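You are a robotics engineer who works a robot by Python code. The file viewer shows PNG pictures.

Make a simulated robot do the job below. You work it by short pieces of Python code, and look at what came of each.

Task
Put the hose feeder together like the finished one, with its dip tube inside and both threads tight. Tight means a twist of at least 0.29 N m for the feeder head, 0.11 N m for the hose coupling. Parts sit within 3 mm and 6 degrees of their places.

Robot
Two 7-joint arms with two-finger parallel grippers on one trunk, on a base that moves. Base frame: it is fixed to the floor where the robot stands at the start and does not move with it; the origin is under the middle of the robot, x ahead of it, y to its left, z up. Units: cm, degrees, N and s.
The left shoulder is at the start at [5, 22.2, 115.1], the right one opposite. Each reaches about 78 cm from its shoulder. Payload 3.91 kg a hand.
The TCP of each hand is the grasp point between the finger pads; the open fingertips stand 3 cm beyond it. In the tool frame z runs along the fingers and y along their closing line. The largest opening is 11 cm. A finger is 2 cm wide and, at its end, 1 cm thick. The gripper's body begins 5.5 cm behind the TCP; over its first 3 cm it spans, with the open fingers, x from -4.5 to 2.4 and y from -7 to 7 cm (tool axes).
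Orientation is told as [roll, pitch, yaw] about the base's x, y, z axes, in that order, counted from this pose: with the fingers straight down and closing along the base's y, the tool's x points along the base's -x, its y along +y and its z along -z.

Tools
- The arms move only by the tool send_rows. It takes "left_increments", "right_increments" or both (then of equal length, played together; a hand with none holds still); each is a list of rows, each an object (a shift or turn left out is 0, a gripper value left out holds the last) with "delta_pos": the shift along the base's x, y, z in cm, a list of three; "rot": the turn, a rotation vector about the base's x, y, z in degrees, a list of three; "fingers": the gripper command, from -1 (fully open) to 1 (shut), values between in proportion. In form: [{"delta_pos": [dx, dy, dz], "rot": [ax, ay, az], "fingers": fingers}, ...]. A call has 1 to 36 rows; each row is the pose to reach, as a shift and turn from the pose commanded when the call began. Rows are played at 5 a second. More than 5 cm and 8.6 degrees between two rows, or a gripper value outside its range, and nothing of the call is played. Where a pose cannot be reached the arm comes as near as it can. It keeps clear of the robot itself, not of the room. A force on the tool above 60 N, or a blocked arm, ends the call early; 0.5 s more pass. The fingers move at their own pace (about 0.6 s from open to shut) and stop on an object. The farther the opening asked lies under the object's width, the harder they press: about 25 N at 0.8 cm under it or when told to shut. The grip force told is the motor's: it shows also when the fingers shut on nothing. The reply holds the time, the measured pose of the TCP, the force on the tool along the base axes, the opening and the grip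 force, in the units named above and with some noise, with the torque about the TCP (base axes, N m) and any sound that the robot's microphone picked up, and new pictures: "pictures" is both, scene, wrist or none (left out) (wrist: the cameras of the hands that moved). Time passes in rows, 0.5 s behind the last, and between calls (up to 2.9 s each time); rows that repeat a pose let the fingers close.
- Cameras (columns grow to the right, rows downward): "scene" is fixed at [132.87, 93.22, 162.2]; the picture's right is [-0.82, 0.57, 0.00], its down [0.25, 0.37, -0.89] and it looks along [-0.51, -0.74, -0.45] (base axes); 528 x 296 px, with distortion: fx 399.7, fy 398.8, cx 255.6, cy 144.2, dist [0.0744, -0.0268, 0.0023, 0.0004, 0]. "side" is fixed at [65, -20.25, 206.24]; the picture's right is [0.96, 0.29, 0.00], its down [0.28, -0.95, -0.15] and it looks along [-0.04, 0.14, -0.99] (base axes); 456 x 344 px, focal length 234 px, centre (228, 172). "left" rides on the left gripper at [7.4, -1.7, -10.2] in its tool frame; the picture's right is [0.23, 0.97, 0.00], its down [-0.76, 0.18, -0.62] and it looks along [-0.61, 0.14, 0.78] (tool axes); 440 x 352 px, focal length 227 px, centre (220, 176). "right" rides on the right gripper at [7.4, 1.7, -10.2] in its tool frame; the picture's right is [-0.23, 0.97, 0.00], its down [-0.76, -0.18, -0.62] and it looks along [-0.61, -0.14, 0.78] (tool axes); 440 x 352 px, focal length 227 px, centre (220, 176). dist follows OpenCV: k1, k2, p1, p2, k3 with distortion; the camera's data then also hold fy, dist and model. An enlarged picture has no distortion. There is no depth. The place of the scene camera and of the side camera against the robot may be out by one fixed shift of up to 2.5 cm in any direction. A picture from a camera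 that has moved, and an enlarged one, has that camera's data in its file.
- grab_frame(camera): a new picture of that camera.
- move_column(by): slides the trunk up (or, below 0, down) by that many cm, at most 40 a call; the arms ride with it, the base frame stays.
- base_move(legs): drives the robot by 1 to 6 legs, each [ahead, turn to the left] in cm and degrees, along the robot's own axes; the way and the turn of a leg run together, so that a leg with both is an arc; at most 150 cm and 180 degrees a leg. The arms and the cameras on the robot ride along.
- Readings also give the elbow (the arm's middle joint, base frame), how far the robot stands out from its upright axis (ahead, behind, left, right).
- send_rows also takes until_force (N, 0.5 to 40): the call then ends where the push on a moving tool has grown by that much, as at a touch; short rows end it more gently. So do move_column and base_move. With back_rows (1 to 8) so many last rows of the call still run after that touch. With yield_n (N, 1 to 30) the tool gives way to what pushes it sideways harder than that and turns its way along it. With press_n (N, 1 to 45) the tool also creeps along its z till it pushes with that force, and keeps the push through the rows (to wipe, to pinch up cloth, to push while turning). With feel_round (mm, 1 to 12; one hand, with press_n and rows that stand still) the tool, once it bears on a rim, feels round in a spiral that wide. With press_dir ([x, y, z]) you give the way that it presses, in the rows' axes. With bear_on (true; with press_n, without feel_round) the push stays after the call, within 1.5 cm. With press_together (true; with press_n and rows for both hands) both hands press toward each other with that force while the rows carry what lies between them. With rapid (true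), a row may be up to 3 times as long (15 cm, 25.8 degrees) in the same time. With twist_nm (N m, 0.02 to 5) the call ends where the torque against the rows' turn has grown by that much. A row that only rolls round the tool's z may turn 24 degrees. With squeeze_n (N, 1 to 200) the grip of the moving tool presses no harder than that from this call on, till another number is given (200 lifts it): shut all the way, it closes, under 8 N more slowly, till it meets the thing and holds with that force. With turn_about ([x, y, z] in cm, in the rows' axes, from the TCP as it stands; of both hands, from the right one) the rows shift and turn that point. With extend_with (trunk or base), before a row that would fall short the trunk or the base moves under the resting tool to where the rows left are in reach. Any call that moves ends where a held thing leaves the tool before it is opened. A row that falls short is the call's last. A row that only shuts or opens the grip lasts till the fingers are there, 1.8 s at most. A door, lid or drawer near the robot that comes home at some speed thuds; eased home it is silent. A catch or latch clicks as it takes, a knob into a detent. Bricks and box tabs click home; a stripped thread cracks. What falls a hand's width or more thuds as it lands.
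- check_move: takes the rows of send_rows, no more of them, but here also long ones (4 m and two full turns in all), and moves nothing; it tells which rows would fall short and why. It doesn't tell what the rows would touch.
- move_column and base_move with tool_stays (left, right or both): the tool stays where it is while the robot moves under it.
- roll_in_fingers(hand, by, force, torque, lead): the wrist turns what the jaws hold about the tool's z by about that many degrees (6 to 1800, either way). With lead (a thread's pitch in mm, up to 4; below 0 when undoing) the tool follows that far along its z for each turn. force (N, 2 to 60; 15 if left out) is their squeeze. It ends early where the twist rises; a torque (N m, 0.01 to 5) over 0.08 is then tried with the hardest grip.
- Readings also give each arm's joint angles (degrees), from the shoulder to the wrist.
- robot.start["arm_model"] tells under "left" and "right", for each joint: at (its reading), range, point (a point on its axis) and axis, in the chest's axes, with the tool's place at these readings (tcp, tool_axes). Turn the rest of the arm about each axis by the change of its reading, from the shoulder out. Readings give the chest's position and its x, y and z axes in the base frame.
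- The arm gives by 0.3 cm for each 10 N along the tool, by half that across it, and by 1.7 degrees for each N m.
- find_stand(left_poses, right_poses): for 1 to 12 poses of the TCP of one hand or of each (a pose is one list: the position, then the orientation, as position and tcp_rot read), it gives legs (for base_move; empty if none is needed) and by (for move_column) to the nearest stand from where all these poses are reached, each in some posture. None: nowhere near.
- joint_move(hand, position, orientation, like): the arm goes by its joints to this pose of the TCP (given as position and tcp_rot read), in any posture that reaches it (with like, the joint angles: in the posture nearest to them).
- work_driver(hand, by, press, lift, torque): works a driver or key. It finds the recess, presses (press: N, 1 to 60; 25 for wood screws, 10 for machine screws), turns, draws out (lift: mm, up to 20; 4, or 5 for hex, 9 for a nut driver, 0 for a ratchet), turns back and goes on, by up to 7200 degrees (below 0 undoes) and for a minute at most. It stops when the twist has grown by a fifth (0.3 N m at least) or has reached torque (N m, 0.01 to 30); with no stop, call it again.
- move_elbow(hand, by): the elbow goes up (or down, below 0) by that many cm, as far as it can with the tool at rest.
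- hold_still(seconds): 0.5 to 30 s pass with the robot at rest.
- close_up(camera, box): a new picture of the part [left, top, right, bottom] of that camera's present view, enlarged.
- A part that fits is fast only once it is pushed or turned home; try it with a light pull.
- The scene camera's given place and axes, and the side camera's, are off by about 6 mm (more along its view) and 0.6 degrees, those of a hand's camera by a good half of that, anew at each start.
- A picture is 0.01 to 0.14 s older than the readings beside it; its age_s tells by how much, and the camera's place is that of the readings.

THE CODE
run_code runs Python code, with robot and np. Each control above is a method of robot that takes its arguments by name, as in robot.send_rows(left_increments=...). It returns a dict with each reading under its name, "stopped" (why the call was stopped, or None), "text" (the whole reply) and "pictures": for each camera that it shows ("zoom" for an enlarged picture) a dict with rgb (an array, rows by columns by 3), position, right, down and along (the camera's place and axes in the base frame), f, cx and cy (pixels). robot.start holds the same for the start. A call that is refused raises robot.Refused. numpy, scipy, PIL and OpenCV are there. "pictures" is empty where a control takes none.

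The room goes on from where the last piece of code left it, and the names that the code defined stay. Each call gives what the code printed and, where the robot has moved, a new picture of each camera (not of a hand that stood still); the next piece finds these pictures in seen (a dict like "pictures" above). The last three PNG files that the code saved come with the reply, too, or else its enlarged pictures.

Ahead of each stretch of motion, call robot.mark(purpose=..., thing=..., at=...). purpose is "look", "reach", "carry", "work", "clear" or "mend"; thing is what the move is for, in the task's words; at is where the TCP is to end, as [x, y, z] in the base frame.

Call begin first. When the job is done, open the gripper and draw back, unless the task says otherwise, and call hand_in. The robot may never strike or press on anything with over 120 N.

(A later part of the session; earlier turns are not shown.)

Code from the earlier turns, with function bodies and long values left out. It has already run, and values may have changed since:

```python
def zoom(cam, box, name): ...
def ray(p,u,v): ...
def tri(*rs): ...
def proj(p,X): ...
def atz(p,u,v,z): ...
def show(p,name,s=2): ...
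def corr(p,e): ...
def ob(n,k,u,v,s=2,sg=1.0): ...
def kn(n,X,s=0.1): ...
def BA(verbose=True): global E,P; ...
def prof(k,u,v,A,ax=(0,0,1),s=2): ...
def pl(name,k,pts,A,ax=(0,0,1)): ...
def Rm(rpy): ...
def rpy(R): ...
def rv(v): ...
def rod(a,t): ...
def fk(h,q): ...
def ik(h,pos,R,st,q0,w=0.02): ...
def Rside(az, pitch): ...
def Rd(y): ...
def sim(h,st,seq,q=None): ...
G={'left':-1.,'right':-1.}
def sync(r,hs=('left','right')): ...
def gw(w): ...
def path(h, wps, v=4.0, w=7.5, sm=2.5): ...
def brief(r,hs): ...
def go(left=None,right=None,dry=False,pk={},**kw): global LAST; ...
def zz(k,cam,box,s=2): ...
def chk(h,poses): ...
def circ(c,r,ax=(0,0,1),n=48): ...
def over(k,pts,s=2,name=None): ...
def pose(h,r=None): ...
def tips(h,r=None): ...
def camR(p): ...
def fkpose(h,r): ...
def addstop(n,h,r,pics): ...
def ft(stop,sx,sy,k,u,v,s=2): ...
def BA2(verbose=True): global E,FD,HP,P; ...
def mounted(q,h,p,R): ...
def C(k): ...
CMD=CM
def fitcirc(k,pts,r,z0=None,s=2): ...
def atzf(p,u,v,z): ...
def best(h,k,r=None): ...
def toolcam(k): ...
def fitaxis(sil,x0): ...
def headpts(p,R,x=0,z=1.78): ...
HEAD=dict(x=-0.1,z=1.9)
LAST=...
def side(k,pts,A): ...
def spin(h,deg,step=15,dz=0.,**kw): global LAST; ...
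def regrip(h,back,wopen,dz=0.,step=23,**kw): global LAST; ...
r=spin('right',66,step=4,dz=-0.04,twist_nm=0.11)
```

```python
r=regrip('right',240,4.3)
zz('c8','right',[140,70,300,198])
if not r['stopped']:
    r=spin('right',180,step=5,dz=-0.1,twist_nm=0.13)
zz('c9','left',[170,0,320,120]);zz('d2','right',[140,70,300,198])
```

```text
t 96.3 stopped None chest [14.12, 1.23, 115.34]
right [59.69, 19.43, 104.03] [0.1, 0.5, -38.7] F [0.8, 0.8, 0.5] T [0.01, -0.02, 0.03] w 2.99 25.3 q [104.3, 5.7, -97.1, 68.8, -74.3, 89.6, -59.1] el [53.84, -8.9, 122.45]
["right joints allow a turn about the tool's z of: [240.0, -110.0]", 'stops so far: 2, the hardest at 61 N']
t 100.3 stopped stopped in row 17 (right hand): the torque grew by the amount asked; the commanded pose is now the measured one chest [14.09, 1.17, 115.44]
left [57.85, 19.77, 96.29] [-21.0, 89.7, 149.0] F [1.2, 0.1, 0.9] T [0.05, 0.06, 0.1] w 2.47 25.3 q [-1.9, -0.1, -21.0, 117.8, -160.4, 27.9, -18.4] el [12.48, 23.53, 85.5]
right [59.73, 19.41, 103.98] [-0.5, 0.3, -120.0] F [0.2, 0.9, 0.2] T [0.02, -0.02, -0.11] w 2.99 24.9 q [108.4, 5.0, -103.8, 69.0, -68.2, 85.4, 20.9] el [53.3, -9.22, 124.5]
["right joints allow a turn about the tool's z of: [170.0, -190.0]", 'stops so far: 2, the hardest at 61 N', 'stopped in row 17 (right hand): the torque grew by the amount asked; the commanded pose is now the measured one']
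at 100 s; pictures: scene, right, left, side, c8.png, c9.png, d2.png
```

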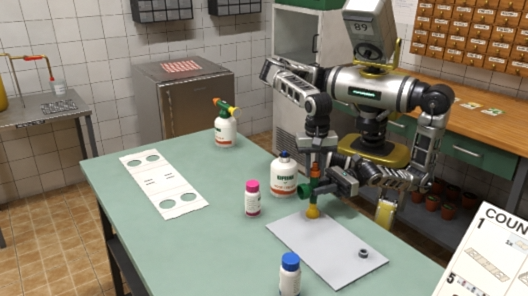

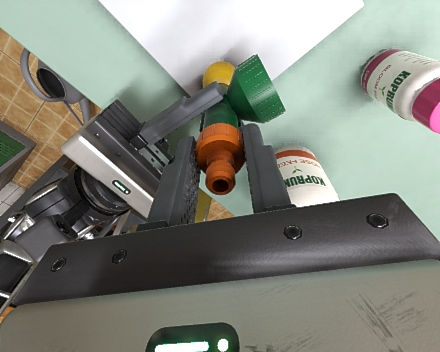

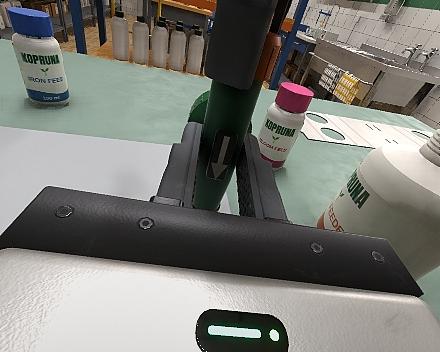

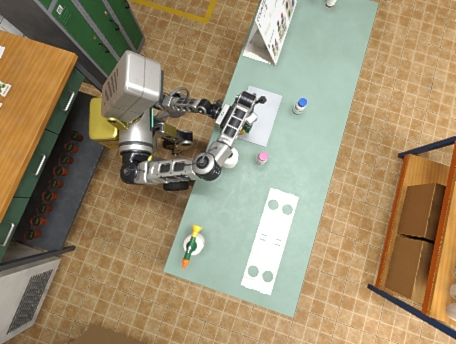

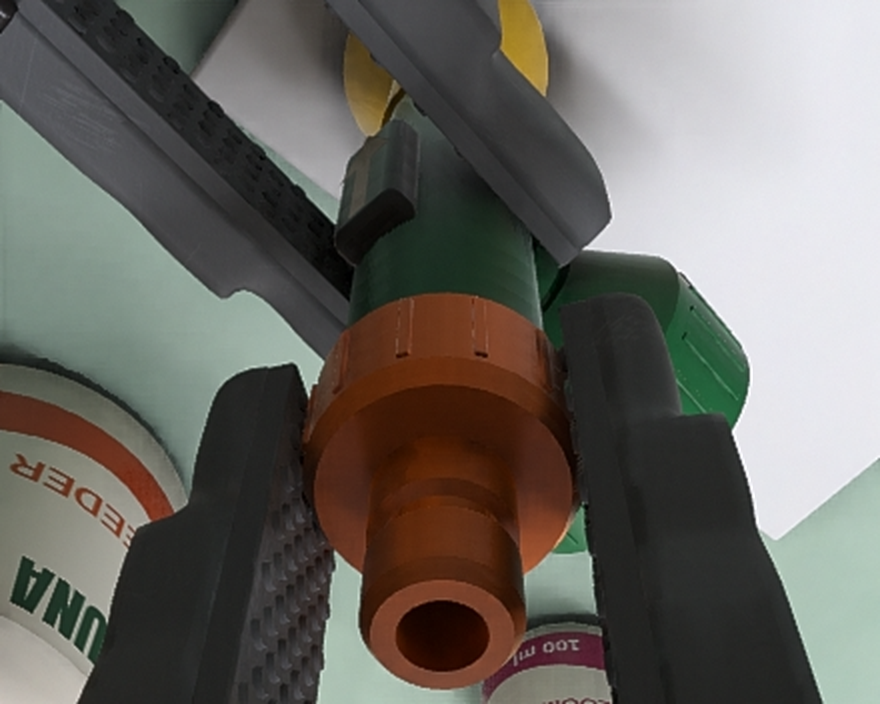

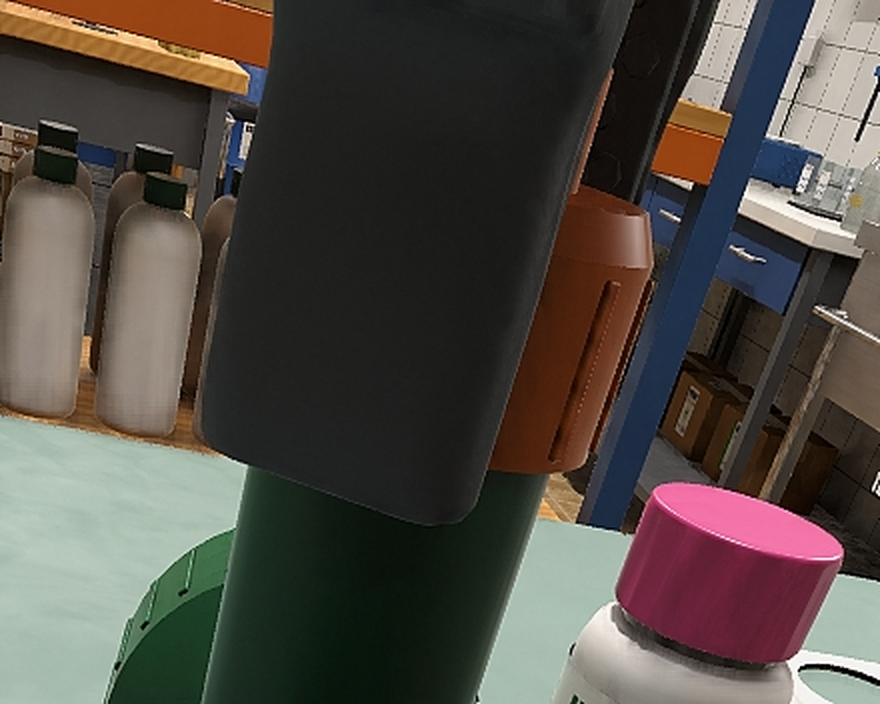

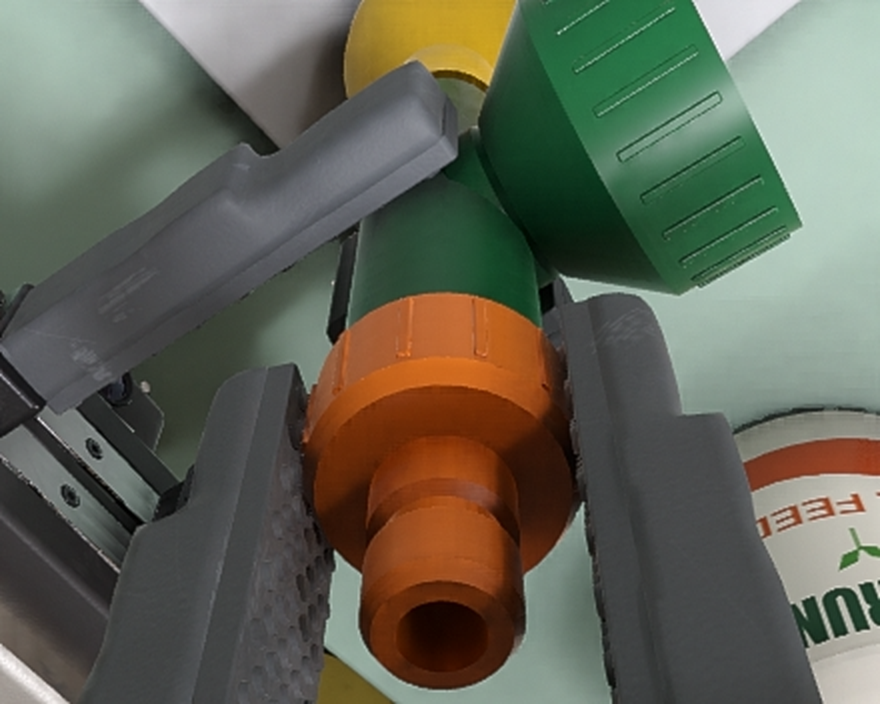

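```python
r=spin('right',3,step=1.5,hold=2,twist_nm=0.36)
print(r['text'])
```

```text
t 101.6 stopped None chest [14.09, 1.17, 115.44]
left [57.86, 19.8, 96.29] [16.7, 89.7, -173.5] F [0.6, 1.6, 0.2] T [-0.07, 0.04, -0.1] w 2.47 25.1 q [-1.6, 0.4, -21.0, 117.7, -159.7, 27.9, -18.3] el [11.97, 23.51, 85.53]
right [59.74, 19.46, 103.98] [-0.4, 0.1, -122.3] F [-0.9, -2.9, -0.3] T [-0.08, 0.03, 0.16] w 2.99 24.9 q [108.4, 4.8, -103.9, 68.6, -68.0, 85.5, 23.0] el [53.12, -8.75, 124.36]
['left_mean force: [0.99, 1.73, -0.01]', 'right_mean force: [-0.86, -1.63, 0.56]', "right joints allow a turn about the tool's z of: [170.0, -190.0]", 'stops so far: 2, the hardest at 61 N']
time_s: 101.6
left_position: [57.86, 19.8, 96.29]
left_tcp_rot: [16.7, 89.7, -173.5]
left_force: [0.6, 1.6, 0.2]
left_mean force: [0.99, 1.73, -0.01]
left_torque: [-0.07, 0.04, -0.1]
left_grip_width: 2.47
left_gripper_force: 25.1
left_joint angles: [-1.6, 0.4, -21.0, 117.7, -159.7, 27.9, -18.3]
left_elbow: [11.97, 23.51, 85.53]
right_position: [59.74, 19.46, 103.98]
right_tcp_rot: [-0.4, 0.1, -122.3]
right_force: [-0.9, -2.9, -0.3]
right_mean force: [-0.86, -1.63, 0.56]
right_torque: [-0.08, 0.03, 0.16]
right_grip_width: 2.99
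right_gripper_force: 24.9
right_joint angles: [108.4, 4.8, -103.9, 68.6, -68.0, 85.5, 23.0]
right_elbow: [53.12, -8.75, 124.36]
right joints allow a turn about the tool's z of: [170.0, -190.0]
trunk travel left (down, up): [-39.6, 8.7]
robot x, y, heading: [14.19, 1.24, 20.0]
stands out: [58.5, 29.3, 29.3, 29.5]
chest position: [14.09, 1.17, 115.44]
chest axes: [[0.9396, 0.3423, 0.0], [-0.3423, 0.9396, 0.0], [0.0, 0.0, 1.0]]
stops so far: 2, the hardest at 61 N
at 102 s; pictures: scene, left, side
```

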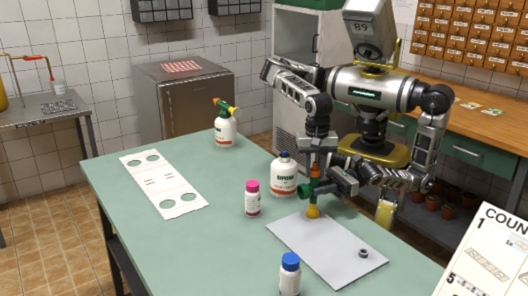

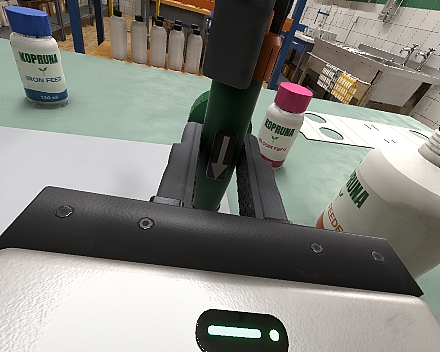

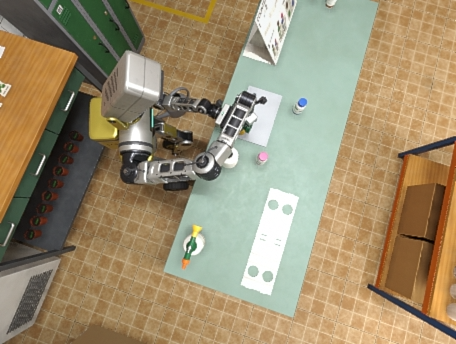

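```python
r=spin('right',2,step=1,hold=2,twist_nm=0.14)
zz('c9','left',[100,0,380,230]);zz('d2','right',[140,70,300,198])
pb,Rb=best('left','c9');over('c9',headpts(pb,Rb,**HEAD))
```

```text
t 102.5 stopped None chest [14.09, 1.17, 115.44]
left [57.84, 19.78, 96.29] [17.9, 89.7, -172.6] F [0.5, 1.5, 0.5] T [-0.07, -0.02, -0.12] w 2.47 24.7 q [-1.6, 0.4, -21.1, 117.7, -159.7, 27.8, -18.3] el [12.2, 23.68, 85.45]
right [59.72, 19.43, 103.98] [-0.4, 0.0, -124.1] F [-0.6, -0.7, 1.0] T [0.01, 0.01, 0.15] w 2.99 25.3 q [108.5, 4.8, -104.1, 68.7, -67.9, 85.4, 24.9] el [53.41, -8.8, 124.28]
['left_mean force: [0.88, 1.75, 0.16]', 'right_mean force: [-0.85, -1.67, 0.06]', "right joints allow a turn about the tool's z of: [160.0, -200.0]", 'stops so far: 2, the hardest at 61 N']
at 103 s; pictures: scene, side, d2.png, c9.png
```

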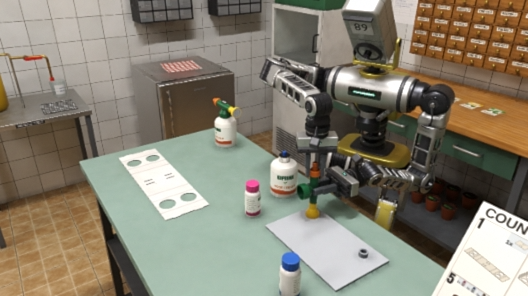

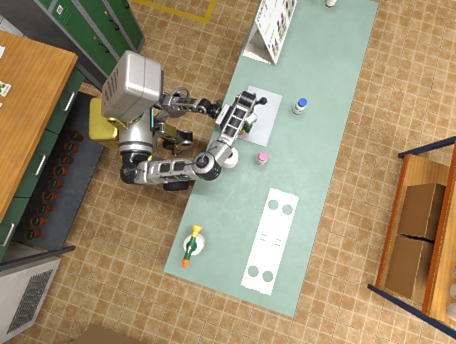

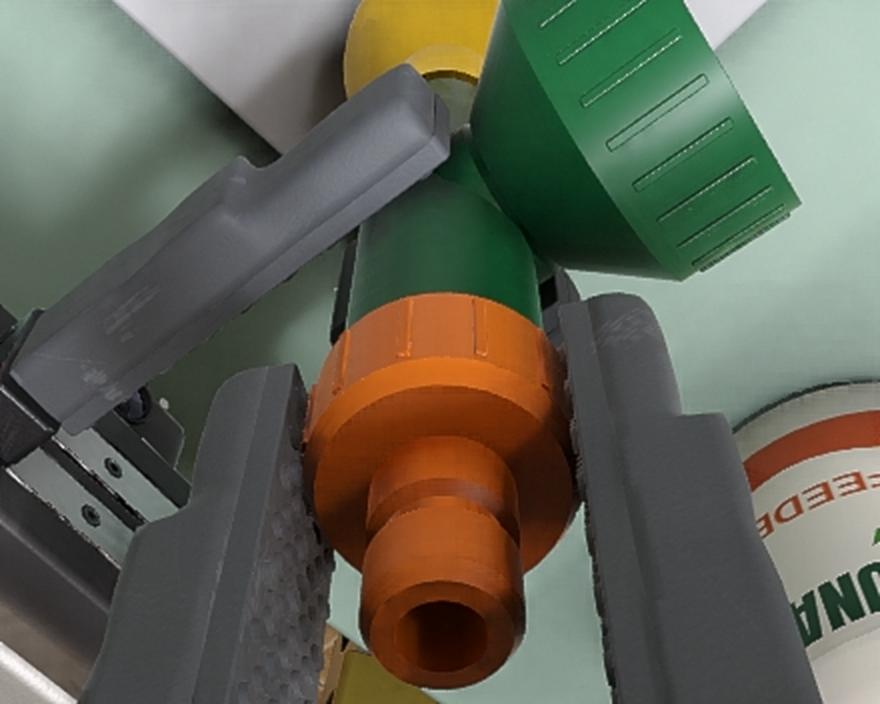

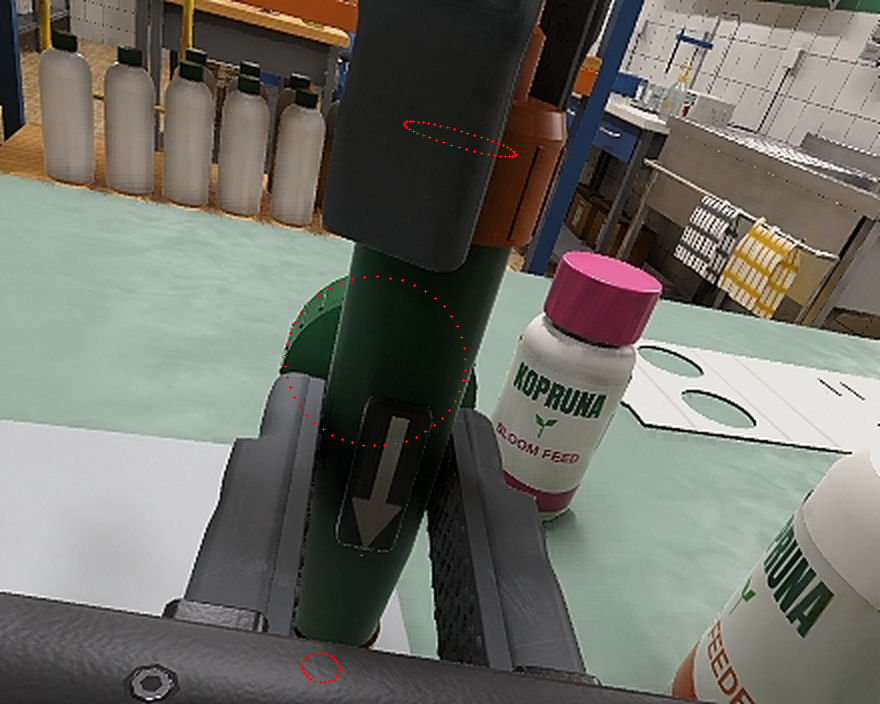

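```python
r=spin('right',6,step=2,hold=1,twist_nm=0.14)
```

```text
t 103.4 stopped None chest [14.09, 1.17, 115.44]
left [57.84, 19.76, 96.29] [2.4, 89.8, 171.9] F [0.2, 2.1, 0.5] T [-0.05, -0.01, -0.18] w 2.46 24.8 q [-1.6, 0.5, -21.1, 117.7, -159.6, 27.8, -18.4] el [12.2, 23.68, 85.45]
right [59.62, 19.39, 103.92] [-0.5, 0.1, -130.2] F [0.2, -1.6, 0.3] T [0.02, -0.01, 0.27] w 2.99 24.7 q [108.9, 4.8, -104.6, 68.9, -67.5, 85.0, 30.9] el [53.28, -8.54, 124.56]
["right joints allow a turn about the tool's z of: [160.0, -200.0]", 'stops so far: 2, the hardest at 61 N']
at 103 s; pictures: scene, right, left, side
```

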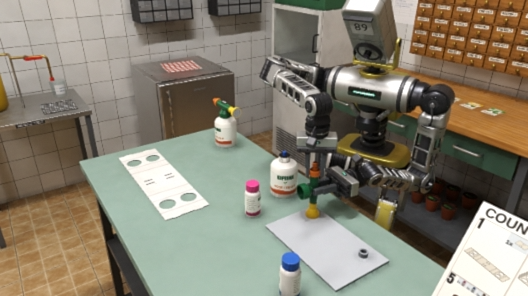

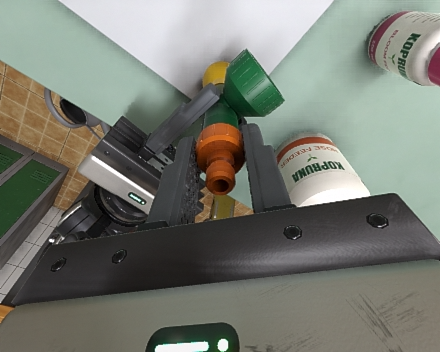

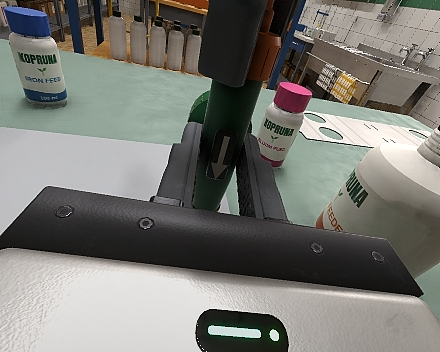

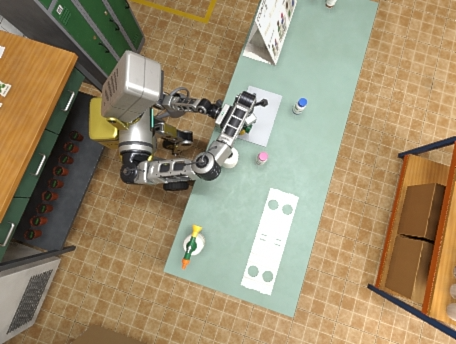

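```python
import itertools
def box(x,y,z,n=4): return np.array(list(itertools.product(np.linspace(*x,n),np.linspace(*y,n),np.linspace(*z,n))))
def handpts(w):
    return np.r_[box((-1,1),(w/2,w/2+1.7),(-5.5,3)),box((-1,1),(-w/2-1.7,-w/2),(-5.5,3)),box((-2.4,2.4),(-7,7),(-10,-5.5),5),box((-4.5,-2),(-1.8,1.8),(-9.5,-5.5)),box((6,10.5),(-3.5,3.5),(-13.5,-9.2)),box((-4.5,4.5),(-4.5,4.5),(-23,-10))]
def dcyl(X,c,r,z0,z1):
    a=np.linalg.norm(X[:,:2]-c,axis=1)-r;b=np.maximum(z0-X[:,2],X[:,2]-z1)
    return np.where((a<0)&(b<0),np.maximum(a,b),np.hypot(np.maximum(a,0),np.maximum(b,0))).min()
def clear(h,wps,obs,extra=None,**pk):
    rows,_,_=path(h,wps,**pk);p0,Rs=CMD[h]
    for i,x in enumerate(rows):
        pts=handpts((1-x['fingers'])*5.5)
        if extra is not None: pts=np.r_[pts,extra]
        X=p0+x['delta_pos']+pts@(rv(x['rot'])@Rs).T
        print(i+1,np.round(p0+x['delta_pos'],1),'low',round(X[:,2].min(),1),[round(dcyl(X,*o),1) for o in obs])
zz('d3','scene',[262,140,308,200]);zz('d4','side',[210,138,250,178])
Wb=np.array([57.98,2.97])
for k in('d3','d4'): over(k,circ([*Wb,100.2],1.84)+circ([*Wb,86.2],4.45))
CMD['right']=best('right',seen['right'])
az=50;dr=np.array([np.cos(np.radians(az)),np.sin(np.radians(az)),0]);Bc=np.r_[Wb,91.9]
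p=CMD['right'][0]
Rw=[dict(g=gw(5.5),n=1),dict(n=2),dict(p=p+[0,0,5.8],n=2),dict(p=[57.5,4,110],R=Rside(az,65),g=-1),dict(p=[52.5,-6.5,104],R=Rside(az,30)),dict(p=Bc-9*dr+[0,0,1.5],R=Rside(az,0))]
OB=[(Wb,4.5,86,98),(Wb,1.9,86,101.6),(np.array([59.66,19.5]),1.6,86,105)]
clear('right',Rw,OB,sm=2)
c=go(None,Rw+[dict(p=Bc-2*dr)],dry=True,pk=dict(sm=2))
```

```text
1 [ 59.6  19.4 103.9] low 100.9 [np.float64(10.3), np.float64(12.3), np.float64(-0.9)]
2 [ 59.6  19.4 103.9] low 100.9 [np.float64(9.7), np.float64(11.9), np.float64(0.5)]
3 [ 59.6  19.4 103.9] low 100.9 [np.float64(9.5), np.float64(11.6), np.float64(1.1)]
4 [ 59.6  19.4 104.5] low 101.5 [np.float64(9.7), np.float64(11.6), np.float64(1.1)]
5 [ 59.6  19.4 106.6] low 103.6 [np.float64(10.6), np.float64(11.8), np.float64(1.1)]
6 [ 59.5  18.7 108.8] low 105.7 [np.float64(11.4), np.float64(11.7), np.float64(1.2)]
7 [ 59.2  16.  109.7] low 106.6 [np.float64(10.4), np.float64(9.8), np.float64(2.0)]
8 [ 58.6  12.1 109.8] low 106.7 [np.float64(9.0), np.float64(7.2), np.float64(3.8)]
9 [ 58.1   8.1 109.9] low 106.7 [np.float64(8.7), np.float64(5.7), np.float64(6.7)]
10 [ 57.4   4.6 109.7] low 106.5 [np.float64(8.5), np.float64(5.4), np.float64(9.4)]
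11 [ 56.6   2.1 108.9] low 105.8 [np.float64(7.8), np.float64(5.3), np.float64(11.5)]
12 [ 5.550e+01 -1.000e-01  1.076e+02] low 104.7 [np.float64(6.9), np.float64(5.2), np.float64(13.6)]
13 [ 54.5  -2.4 106.4] low 103.6 [np.float64(6.0), np.float64(5.2), np.float64(15.9)]
14 [ 53.5  -4.4 105.2] low 102.6 [np.float64(5.7), np.float64(5.7), np.float64(18.0)]
15 [ 52.7  -5.8 103.6] low 101.2 [np.float64(5.4), np.float64(6.3), np.float64(19.5)]
16 [ 52.4  -5.8 101.2] low 99.1 [np.float64(4.6), np.float64(6.3), np.float64(19.6)]
17 [52.3 -5.2 98.6] low 95.6 [np.float64(3.7), np.float64(6.2), np.float64(19.1)]
18 [52.3 -4.5 95.9] low 92.1 [np.float64(3.6), np.float64(6.2), np.float64(18.6)]
19 [52.2 -4.1 94.1] low 89.8 [np.float64(3.6), np.float64(6.2), np.float64(18.4)]
20 [52.2 -3.9 93.4] low 88.9 [np.float64(3.6), np.float64(6.2), np.float64(18.3)]
22 rows
right hand would fall short: row 13, 14, 15, 16, 17, 18, 19, 20, 21, 22 (row 13: joint 4 at its end (1 is at the shoulder); short by 0.8 cm and 2.0 degrees; another posture of the arm reaches the last pose; with extend_with the robot looks for a place from which the rows are in reach)
at 103 s; pictures: scene, side, d3.png, d4.png
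```

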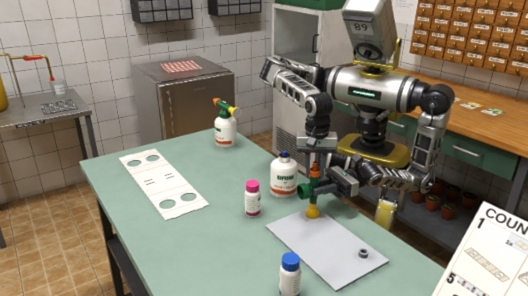

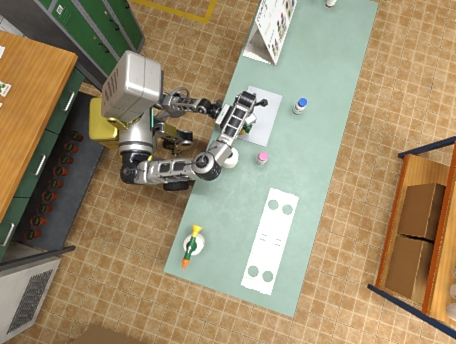

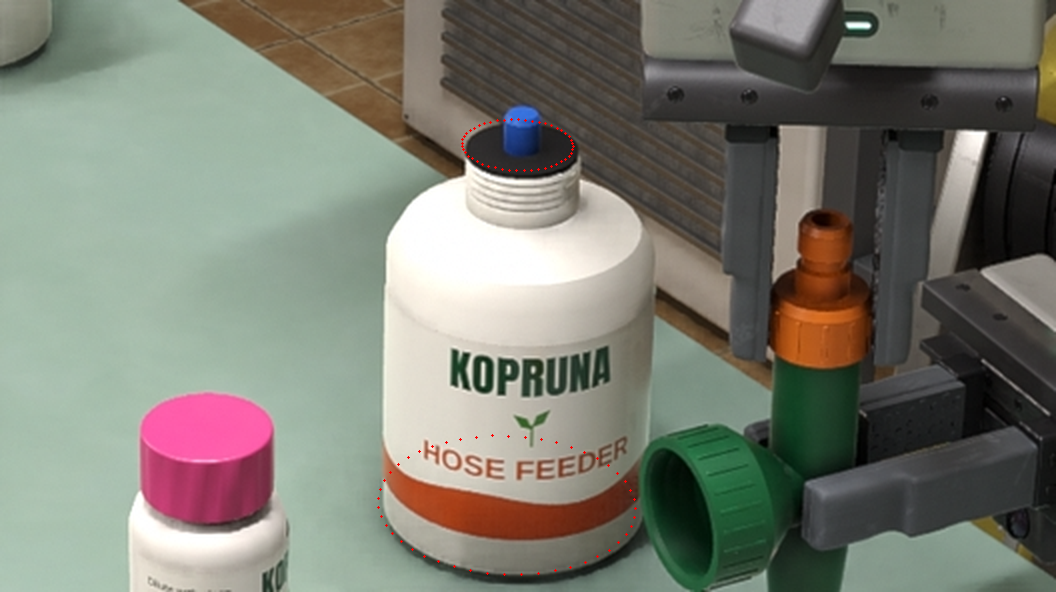

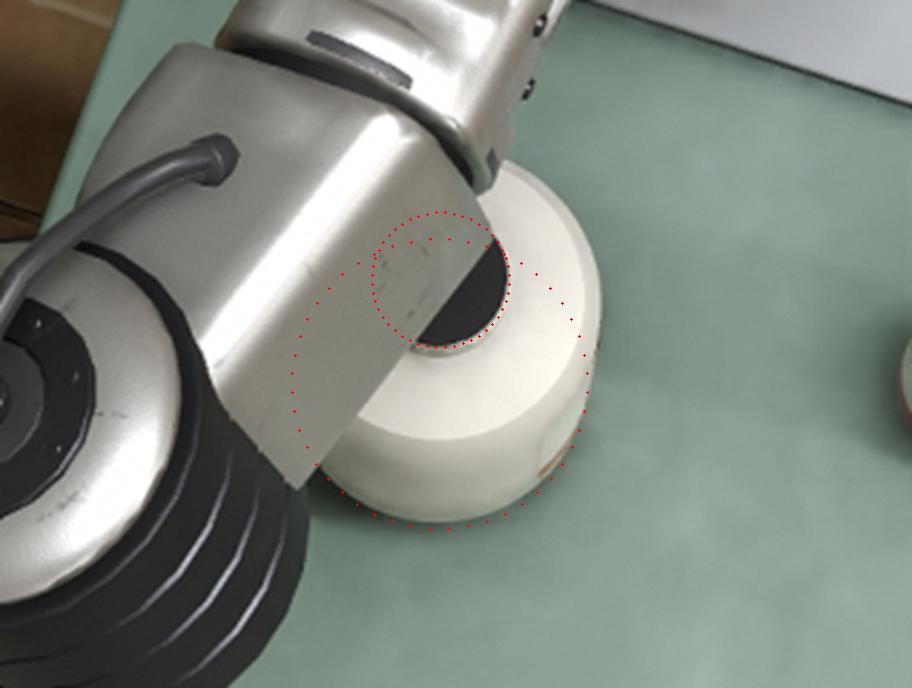

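```python
def simrows(h,wps,every=2,**pk):
    rows,_,_=path(h,wps,**pk);p0,Rs=CMD[h];q=np.array(LAST[h+'_joint angles']);st=(14.1,1.2,20,115.35)
    for i,x in enumerate(rows):
        q,e,ea,pts=ik(h,p0+x['delta_pos'],rv(x['rot'])@Rs,st,q)
        if i%every==0 or i==len(rows)-1: print(i+1,np.round(q),round(e,1),'el',np.round(pts[3]),'wr',np.round(pts[5]))
np.set_printoptions(suppress=True)
az=55;dr=np.array([np.cos(np.radians(az)),np.sin(np.radians(az)),0]);Bc=np.r_[57.93,3.03,92.4]
Rw=[dict(g=gw(5.5),n=1),dict(n=2),dict(p=p+[0,0,5.8],n=2),dict(p=[61,-3,108],R=Rside(72,78),g=-1),dict(p=[61,-9,98],R=Rside(72,38)),dict(p=[57,-7.5,94.3],R=Rside(62,6)),dict(p=Bc-9*dr+[0,0,.6],R=Rside(az,0),v=3)]
clear('right',Rw,OB,sm=2)
simrows('right',Rw+[dict(p=Bc-2*dr)],sm=2)
c=go(None,Rw+[dict(p=Bc-2*dr)],dry=True,pk=dict(sm=2))
```

```text
1 [ 59.6  19.4 103.9] low 100.9 [np.float64(10.3), np.float64(12.3), np.float64(-0.9)]
2 [ 59.6  19.4 103.9] low 100.9 [np.float64(9.7), np.float64(11.9), np.float64(0.5)]
3 [ 59.6  19.4 103.9] low 100.9 [np.float64(9.5), np.float64(11.6), np.float64(1.1)]
4 [ 59.6  19.4 104.5] low 101.5 [np.float64(9.7), np.float64(11.6), np.float64(1.1)]
5 [ 59.6  19.4 106.6] low 103.6 [np.float64(10.6), np.float64(11.8), np.float64(1.1)]
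6 [ 59.7  18.5 108.8] low 105.8 [np.float64(11.4), np.float64(11.6), np.float64(1.1)]
7 [ 59.8  16.  109.4] low 106.3 [np.float64(10.4), np.float64(10.1), np.float64(1.5)]
8 [ 60.1  12.1 109.1] low 106.0 [np.float64(8.8), np.float64(7.6), np.float64(3.4)]
9 [ 60.3   8.2 108.8] low 105.7 [np.float64(7.9), np.float64(5.9), np.float64(6.7)]
10 [ 60.6   4.3 108.5] low 105.4 [np.float64(7.5), np.float64(4.1), np.float64(10.5)]
11 [ 60.8   0.7 108.3] low 105.1 [np.float64(7.2), np.float64(3.6), np.float64(14.0)]
12 [ 60.9  -2.4 107.6] low 104.4 [np.float64(6.4), np.float64(3.4), np.float64(17.1)]
13 [ 61.   -4.2 106.1] low 102.9 [np.float64(5.1), np.float64(2.8), np.float64(18.6)]
14 [ 61.   -5.3 104.2] low 101.1 [np.float64(3.6), np.float64(2.8), np.float64(19.4)]
15 [ 61.   -6.3 102.5] low 99.5 [np.float64(2.6), np.float64(3.5), np.float64(20.1)]
16 [ 61.   -7.4 100.7] low 97.8 [np.float64(2.0), np.float64(4.3), np.float64(21.0)]
17 [60.9 -8.4 98.9] low 96.2 [np.float64(2.5), np.float64(5.1), np.float64(21.7)]
18 [60.5 -8.7 97.6] low 95.0 [np.float64(2.7), np.float64(5.3), np.float64(21.9)]
19 [59.7 -8.5 96.8] low 94.5 [np.float64(2.5), np.float64(5.1), np.float64(21.6)]
20 [58.8 -8.2 96. ] low 93.7 [np.float64(2.2), np.float64(4.8), np.float64(21.2)]
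21 [57.9 -7.9 95.2] low 92.1 [np.float64(2.2), np.float64(4.8), np.float64(20.9)]
22 [56.7 -7.2 94.4] low 90.6 [np.float64(2.2), np.float64(4.8), np.float64(20.4)]
23 [55.1 -6.1 93.7] low 89.5 [np.float64(2.5), np.float64(5.1), np.float64(19.7)]
24 [53.4 -4.8 93.2] low 88.8 [np.float64(3.3), np.float64(5.9), np.float64(19.1)]
25 [52.8 -4.3 93. ] low 88.5 [np.float64(3.6), np.float64(6.2), np.float64(18.9)]
1 [ 109.    5. -105.   69.  -67.   85.   31.] 0.0 el [ 53.  -9. 125.] wr [ 60.  19. 123.]
3 [ 109.    5. -105.   69.  -67.   85.   31.] 0.0 el [ 53.  -9. 125.] wr [ 60.  19. 123.]
5 [ 111.    4. -103.   67.  -66.   88.   30.] 0.0 el [ 53.  -9. 126.] wr [ 60.  19. 126.]
7 [ 115.   12. -101.   75.  -66.   89.   28.] 0.0 el [ 53. -13. 127.] wr [ 60.  15. 128.]
9 [ 116.   29. -101.   93.  -69.   85.   22.] 0.0 el [ 54. -21. 127.] wr [ 60.   7. 128.]
11 [ 116.   46. -101.  106.  -72.   83.   10.] 0.0 el [ 52. -30. 125.] wr [ 60.  -2. 127.]
13 [ 114.   62. -101.  115.  -76.   76.    1.] 0.0 el [ 49. -37. 121.] wr [ 59. -10. 124.]
15 [ 107.   77. -103.  123.  -81.   57.   -7.] 0.0 el [ 44. -42. 118.] wr [ 58. -16. 118.]
17 [ 100.   88. -108.  125.  -77.   38.  -24.] 0.0 el [ 40. -45. 115.] wr [ 57. -22. 112.]
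19 [  96.   93. -117.  127.  -62.   17.  -47.] 0.0 el [ 37. -46. 114.] wr [ 54. -24. 106.]
21 [ 112.   94. -147.  129.   48.   12. -165.] 0.2 el [ 36. -46. 113.] wr [ 50. -25. 100.]
23 [ 105.  100. -147.  130.   50.   23. -172.] 3.8 el [ 33. -47. 113.] wr [ 47. -26.  98.]
25 [ 107.  101. -147.  133.   51.   22. -172.] 8.3 el [ 33. -47. 112.] wr [ 47. -26.  99.]
27 [ -16.   41.  -19.  126.   18.   -3. -167.] 0.0 el [ 29. -37.  93.] wr [ 46. -14.  92.]
27 rows
right hand would fall short: row 21, 22, 23, 24, 25, 26, 27 (row 21: joint 3 at its end (1 is at the shoulder); short by 0.9 cm and 6.0 degrees; another posture of the arm reaches the last pose; with extend_with the robot looks for a place from which the rows are in reach)
at 103 s; pictures: scene, side
```

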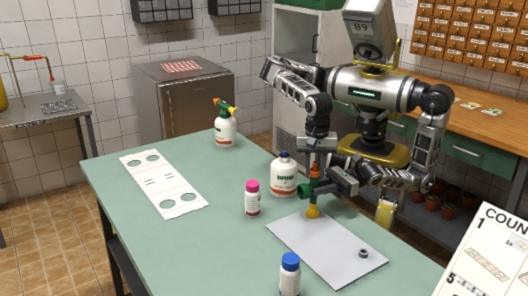

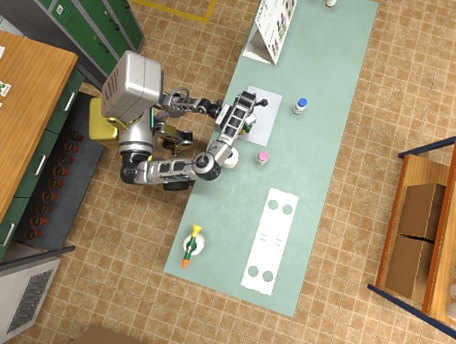

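```python
import time
ST=(14.1,1.2,20,115.35)
OB2=OB[:2]+[(np.array([73.4,7.1]),2.7,86,97.3),(np.array([54.3,-33.5]),3,100.5,105.5),(np.array([54.3,-40.8]),4.6,86,105)]
def evalpath(h,wps,skip=0,**pk):
    rows,_,_=path(h,wps,**pk);p0,Rs=CMD[h];q=np.array(LAST[h+'_joint angles']);cl=99;Q=[];EL=[];er=0
    for x in rows[skip:]:
        X=p0+x['delta_pos']+handpts((1-x['fingers'])*5.5)@(rv(x['rot'])@Rs).T
        cl=min(cl,min(dcyl(X,*o) for o in OB2))
    if cl<2: return None
    for x in rows[skip:]:
        q,e,ea,pts=ik(h,p0+x['delta_pos'],rv(x['rot'])@Rs,ST,q);Q.append(q);EL.append(pts[3]);er=max(er,e)
    return cl,er,np.array(Q),np.array(EL),len(rows)
rng=np.random.default_rng(0);res=[];t0=time.time()
while time.time()-t0<40:
    a=rng.uniform(35,60);d_=np.array([np.cos(np.radians(a)),np.sin(np.radians(a)),0])
    par=[a,rng.uniform(60,70),rng.uniform(-4,6),rng.uniform(106,110),rng.uniform(20,80),rng.uniform(10,70),rng.uniform(56,66),rng.uniform(-12,-6),rng.uniform(95,101),rng.uniform(30,65),rng.uniform(-5,20)]
    w=Rw[:3]+[dict(p=par[1:4],R=Rside(*par[4:6]),g=-1),dict(p=par[6:9],R=Rside(*par[9:11])),dict(p=Bc-9*d_+[0,0,.6],R=Rside(a,0),v=3)]
    o=evalpath('right',w,skip=5,sm=2)
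    if o and o[1]<.1: res.append((o[2][:,1].max(),o[2][:,3].max(),np.abs(np.diff(o[2],axis=0)).max(),o,par,w))
print(len(res))
res.sort(key=lambda t:t[0]+4*max(0,t[1]-134)+.5*t[2])
for t in res[:8]:
    print(np.round(t[:3]),round(t[3][0],1),np.round(t[4]),np.round(t[3][2][-1]),np.round(t[3][3][-1]));go(None,t[5],dry=True,pk=dict(sm=2))
```

```text
0
at 103 s; pictures: none, as the robot has not moved
```

```python
def cands(n):
    for _ in range(n):
        a=rng.uniform(30,60);d_=np.array([np.cos(np.radians(a)),np.sin(np.radians(a)),0])
        par=[a,rng.uniform(62,74),rng.uniform(-4,8),rng.uniform(107,110),rng.uniform(20,80),rng.uniform(10,70),rng.uniform(58,70),rng.uniform(-14,-7),rng.uniform(95,103),rng.uniform(30,65),rng.uniform(-5,20)]
        w=Rw[:3]+[dict(p=par[1:4],R=Rside(*par[4:6]),g=-1),dict(p=par[6:9],R=Rside(*par[9:11])),dict(p=Bc-9*d_+[0,0,.6],R=Rside(a,0),v=3)]
        rows,_,_=path('right',w,sm=2);p0,Rs=CMD['right'];cl=99
        for x in rows[6:]:
            X=p0+x['delta_pos']+HPTS@(rv(x['rot'])@Rs).T
            cl=min(cl,min(dcyl(X,*o) for o in OB2))
        yield par,w,rows,cl
HPTS=handpts(11);t0=time.time();ok=[];n=0
for par,w,rows,cl in cands(400):
    n+=1
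    if cl<1.5 or len(rows)>36: continue
    c=robot.check_move(right_increments=rows)
    print(np.round(par),round(cl,1),len(rows),c['text'][c['text'].find('('):][:70] if 'every' not in c['text'] else 'OK')
    if 'every' in c['text']: ok.append((par,w,cl))
    if time.time()-t0>45: break
print(n,len(ok))
```

```text
[ 51.  68.   4. 108.  21.  34.  63. -14. 101.  45.  13.] 1.6 26 OK
[ 59.  67.   1. 109.  31.  62.  58. -14. 102.  42.   8.] 2.0 24 (row 17: joint 4 at its end (1 is at the shoulder); short by 2.6 cm an
[ 42.  72.   2. 109.  51.  30.  60. -14. 102.  44.  15.] 1.7 26 OK
400 2
at 103 s; pictures: scene, side
```

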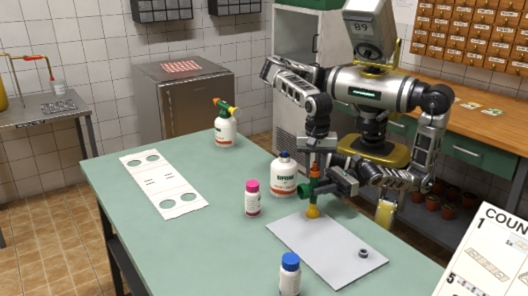

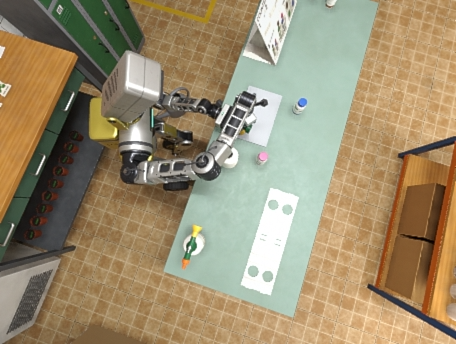

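```python
SH=np.array([26.4,-17.9,115.35])
def mk(par):
    a=par[0];d_=np.array([np.cos(np.radians(a)),np.sin(np.radians(a)),0])
    return Rw[:3]+[dict(p=par[1:4],R=Rside(*par[4:6]),g=-1),dict(p=par[6:9],R=Rside(*par[9:11])),dict(p=par[11:14],R=Rside(*par[14:16]),v=3.3),dict(p=Bc-9*d_+[0,0,.6],R=Rside(a,0),v=3)]
def score(par):
    rows,_,_=path('right',mk(par),sm=2);p0,Rs=CMD['right'];cl=99;dm=99
    for x in rows[7:]:
        R=rv(x['rot'])@Rs;X=p0+x['delta_pos']+HPTS@R.T
        cl=min(cl,min(dcyl(X,*o) for o in OB2),X[:,2].min()-85.2);dm=min(dm,np.linalg.norm(p0+x['delta_pos']-19*R[:,2]-SH))
    return min(cl,3.2)*3+min(dm,25.3)-.1*len(rows),cl,dm,len(rows)
par=np.array([50,68,0,110,30,35,64,-12.5,99,36,8,56,-10.5,94,44,1.]);sb=score(par);print(sb)
for i in range(400):
    q=par+rng.normal(size=16)*np.array([1,.7,.7,.4,1.5,1.5,.6,.5,.6,1.5,1.5,.5,.5,.4,1.5,1])*(rng.random(16)<.4);s=score(q)
    if s[0]>sb[0]: par,sb=q,s
print(np.round(par,1),sb)
az=par[0];dr=np.array([np.cos(np.radians(az)),np.sin(np.radians(az)),0])
simrows('right',mk(par)+[dict(p=Bc-2*dr)],sm=2)
c=go(None,mk(par)+[dict(p=Bc-2*dr)],dry=True,pk=dict(sm=2))
```

```text
(np.float64(29.778882519853617), np.float64(2.438634217746449), np.float64(24.962979866614273), 25)
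[ 49.4  67.6   0.6 110.   31.9  33.7  65.1 -12.5  97.1  35.1  -0.5  54.8
 -11.4  93.9  47.5   0.7] (32.300000000000004, np.float64(3.220879348339812), np.float64(25.776238575468604), 26)
1 [ 109.    5. -105.   69.  -67.   85.   31.] 0.0 el [ 53.  -9. 125.] wr [ 60.  19. 123.]
3 [ 109.    5. -105.   69.  -67.   85.   31.] 0.0 el [ 53.  -9. 125.] wr [ 60.  19. 123.]
5 [ 111.    4. -103.   67.  -66.   88.   30.] 0.0 el [ 53.  -9. 126.] wr [ 60.  19. 126.]
7 [ 115.   11. -102.   75.  -68.   85.   34.] 0.0 el [ 53. -12. 128.] wr [ 59.  16. 129.]
9 [ 119.   26. -104.   95.  -80.   73.   44.] 0.0 el [ 53. -20. 128.] wr [ 57.   8. 128.]
11 [ 121.   39. -107.  110.  -96.   65.   55.] 0.0 el [ 52. -27. 127.] wr [ 56.   2. 125.]
13 [ 120.   52. -109.  121. -116.   59.   65.] 0.0 el [ 51. -33. 125.] wr [ 55.  -4. 123.]
15 [ 111.   68. -111.  132. -145.   52.   76.] 0.0 el [ 47. -39. 119.] wr [ 53. -11. 116.]
17 [  -2.   60.   -7.  136. -164.   41.   47.] 0.0 el [ 37. -42. 100.] wr [ 51. -17. 107.]
19 [ -27.   43.   10.  129. -156.   10.   19.] 0.0 el [ 26. -40.  95.] wr [ 49. -23.  98.]
21 [ -42.   46.   12.  131. -154.   -5.   16.] 0.0 el [ 22. -43.  99.] wr [ 45. -25.  95.]
23 [ -48.   47.    8.  133. -155.   -9.   11.] 0.0 el [ 21. -43. 100.] wr [ 41. -24.  94.]
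25 [ -37.   39.   -5.  135. -155.   -2.    1.] 0.0 el [ 21. -40.  96.] wr [ 40. -19.  93.]
27 [ -22.   32.  -13.  129. -154.    7.   -3.] 0.0 el [ 24. -35.  91.] wr [ 44. -14.  92.]
28 [ -20.   30.  -14.  127. -154.    8.   -4.] 0.0 el [ 25. -34.  90.] wr [ 44. -13.  92.]
28 rows
every row is in reach
at 103 s; pictures: scene, side
```

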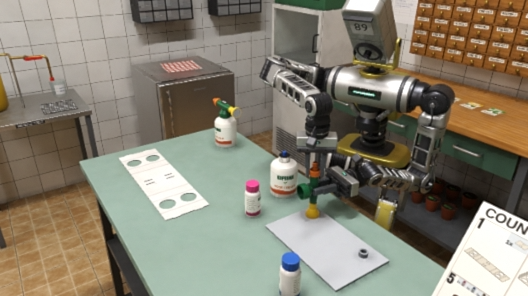

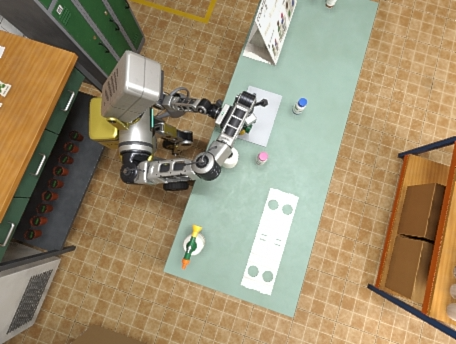

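```python
w=mk(par)
robot.mark(purpose='clear',thing='hose coupling',at=list(map(float,w[2]['p'])))
r=go(None,[dict(g=gw(5.5),n=1),dict(n=1),dict(p=w[2]['p'],n=3)],pk=dict(sm=.1))
if not r['stopped']:
    c=go(None,w[3:],dry=True,pk=dict(sm=2))
    if 'every' in c['text']:
        robot.mark(purpose='reach',thing='bottle of the hose feeder, to hold it',at=list(map(float,Bc-2*dr)))
        r=go(None,w[3:],pk=dict(sm=2))
zz('d3','scene',[230,120,360,225]);zz('d4','side',[170,128,260,218]);zz('d5','right',[0,0,440,352])
for k in('d3','d4','d5'): over(k,circ([*Bc[:2],100.1],1.84)+circ([*Bc[:2],86.2],4.45))
```

```text
t 105.2 stopped None chest [14.09, 1.17, 115.44]
right [59.59, 19.46, 109.74] [-0.4, 0.1, -130.7] F [-0.5, -0.3, -0.4] T [0.02, 0.0, 0.01] w 5.5 0.1 q [113.5, 3.6, -101.3, 64.0, -64.5, 91.7, 29.2] el [52.15, -8.61, 126.8]
["right joints allow a turn about the tool's z of: [160.0, -200.0]", 'stops so far: 2, the hardest at 61 N']
21 rows
every row is in reach
t 109.1 stopped stopped in row 10 (right hand): the arm was blocked (forearm on something outside); the commanded pose is now the measured one chest [14.05, 1.22, 115.46]
right [67.15, 0.23, 109.46] [0.1, 56.1, -147.5] F [1.1, 0.0, -0.5] T [0.01, 0.01, -0.02] w 10.79 0.0 q [66.1, 56.4, -51.7, 127.6, -133.8, 76.4, 50.9] el [50.54, -34.56, 109.34]
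["right joints allow a turn about the tool's z of: [170.0, -240.0]", 'the right forearm leant on something, up to 19 N', 'stops so far: 3, the hardest at 61 N', 'stopped in row 10 (right hand): the arm was blocked (forearm on something outside); the commanded pose is now the measured one']
at 109 s; pictures: scene, right, left, side, d3.png, d4.png, d5.png
```

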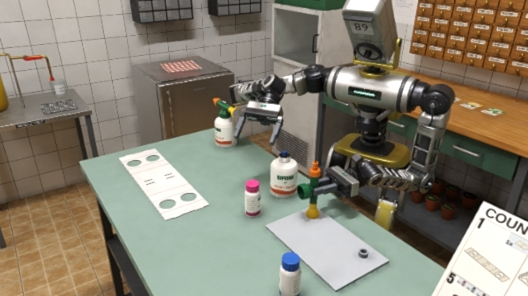

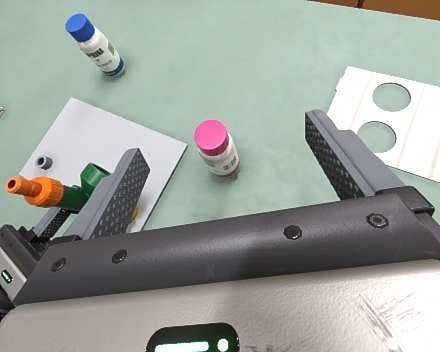

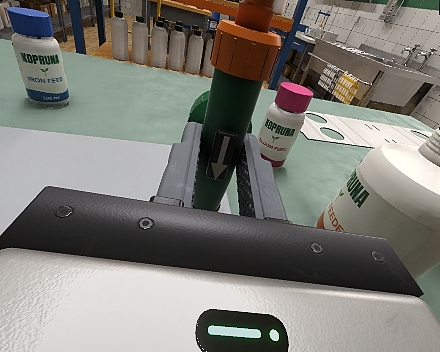

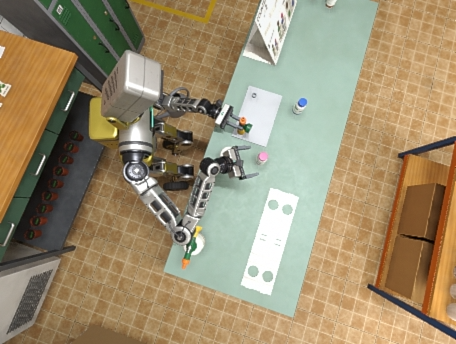

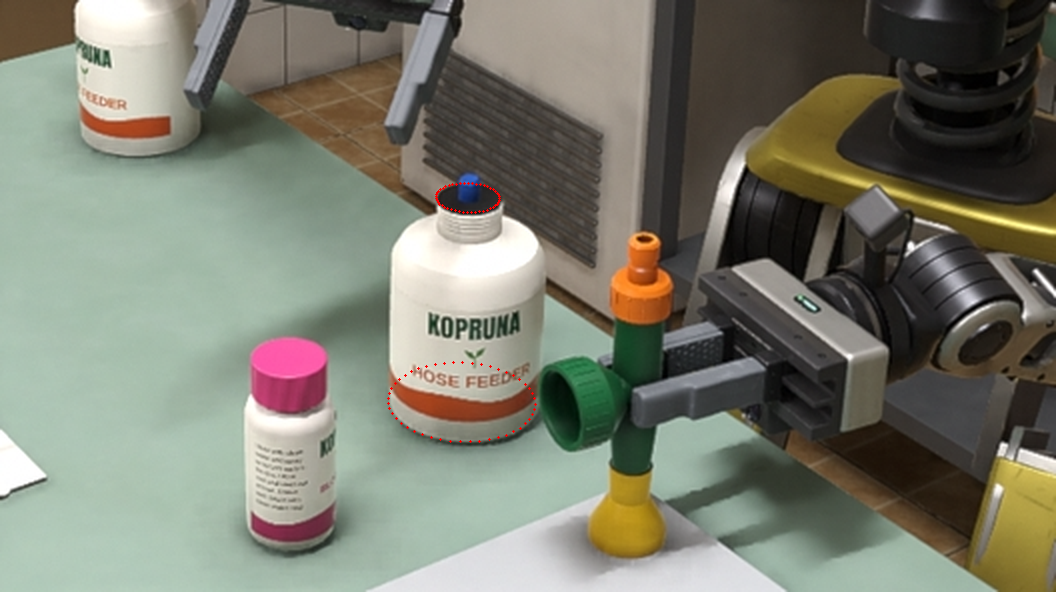

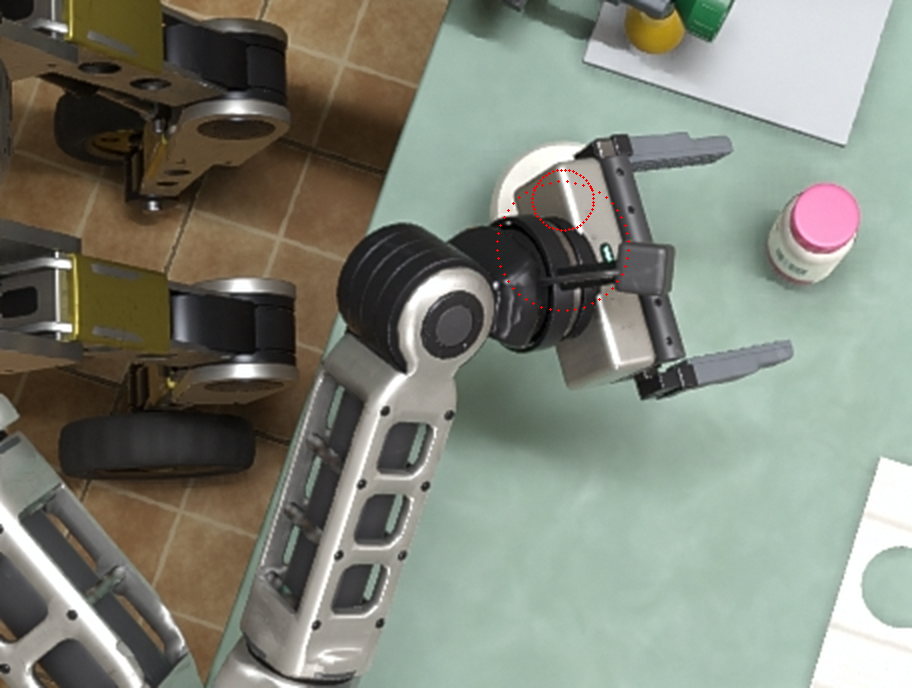

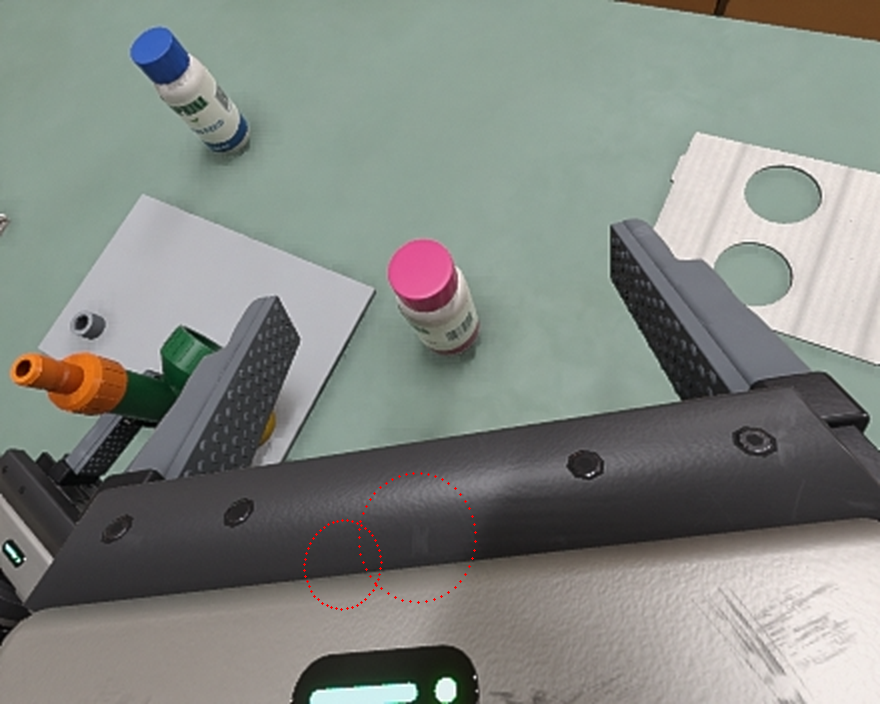

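```python
zz('d6','scene',[195,75,285,155]);zz('d7','side',[165,212,225,277])
F0=np.array([54.28,-40.75])
for k in('d6','d7'): over(k,[P['farrow'],P['frose']]+circ([*F0,86.2],4.45)+circ(P['frose'],2.1,(0,1,0)))
```

```text
at 109 s; pictures: d6.png, d7.png
```

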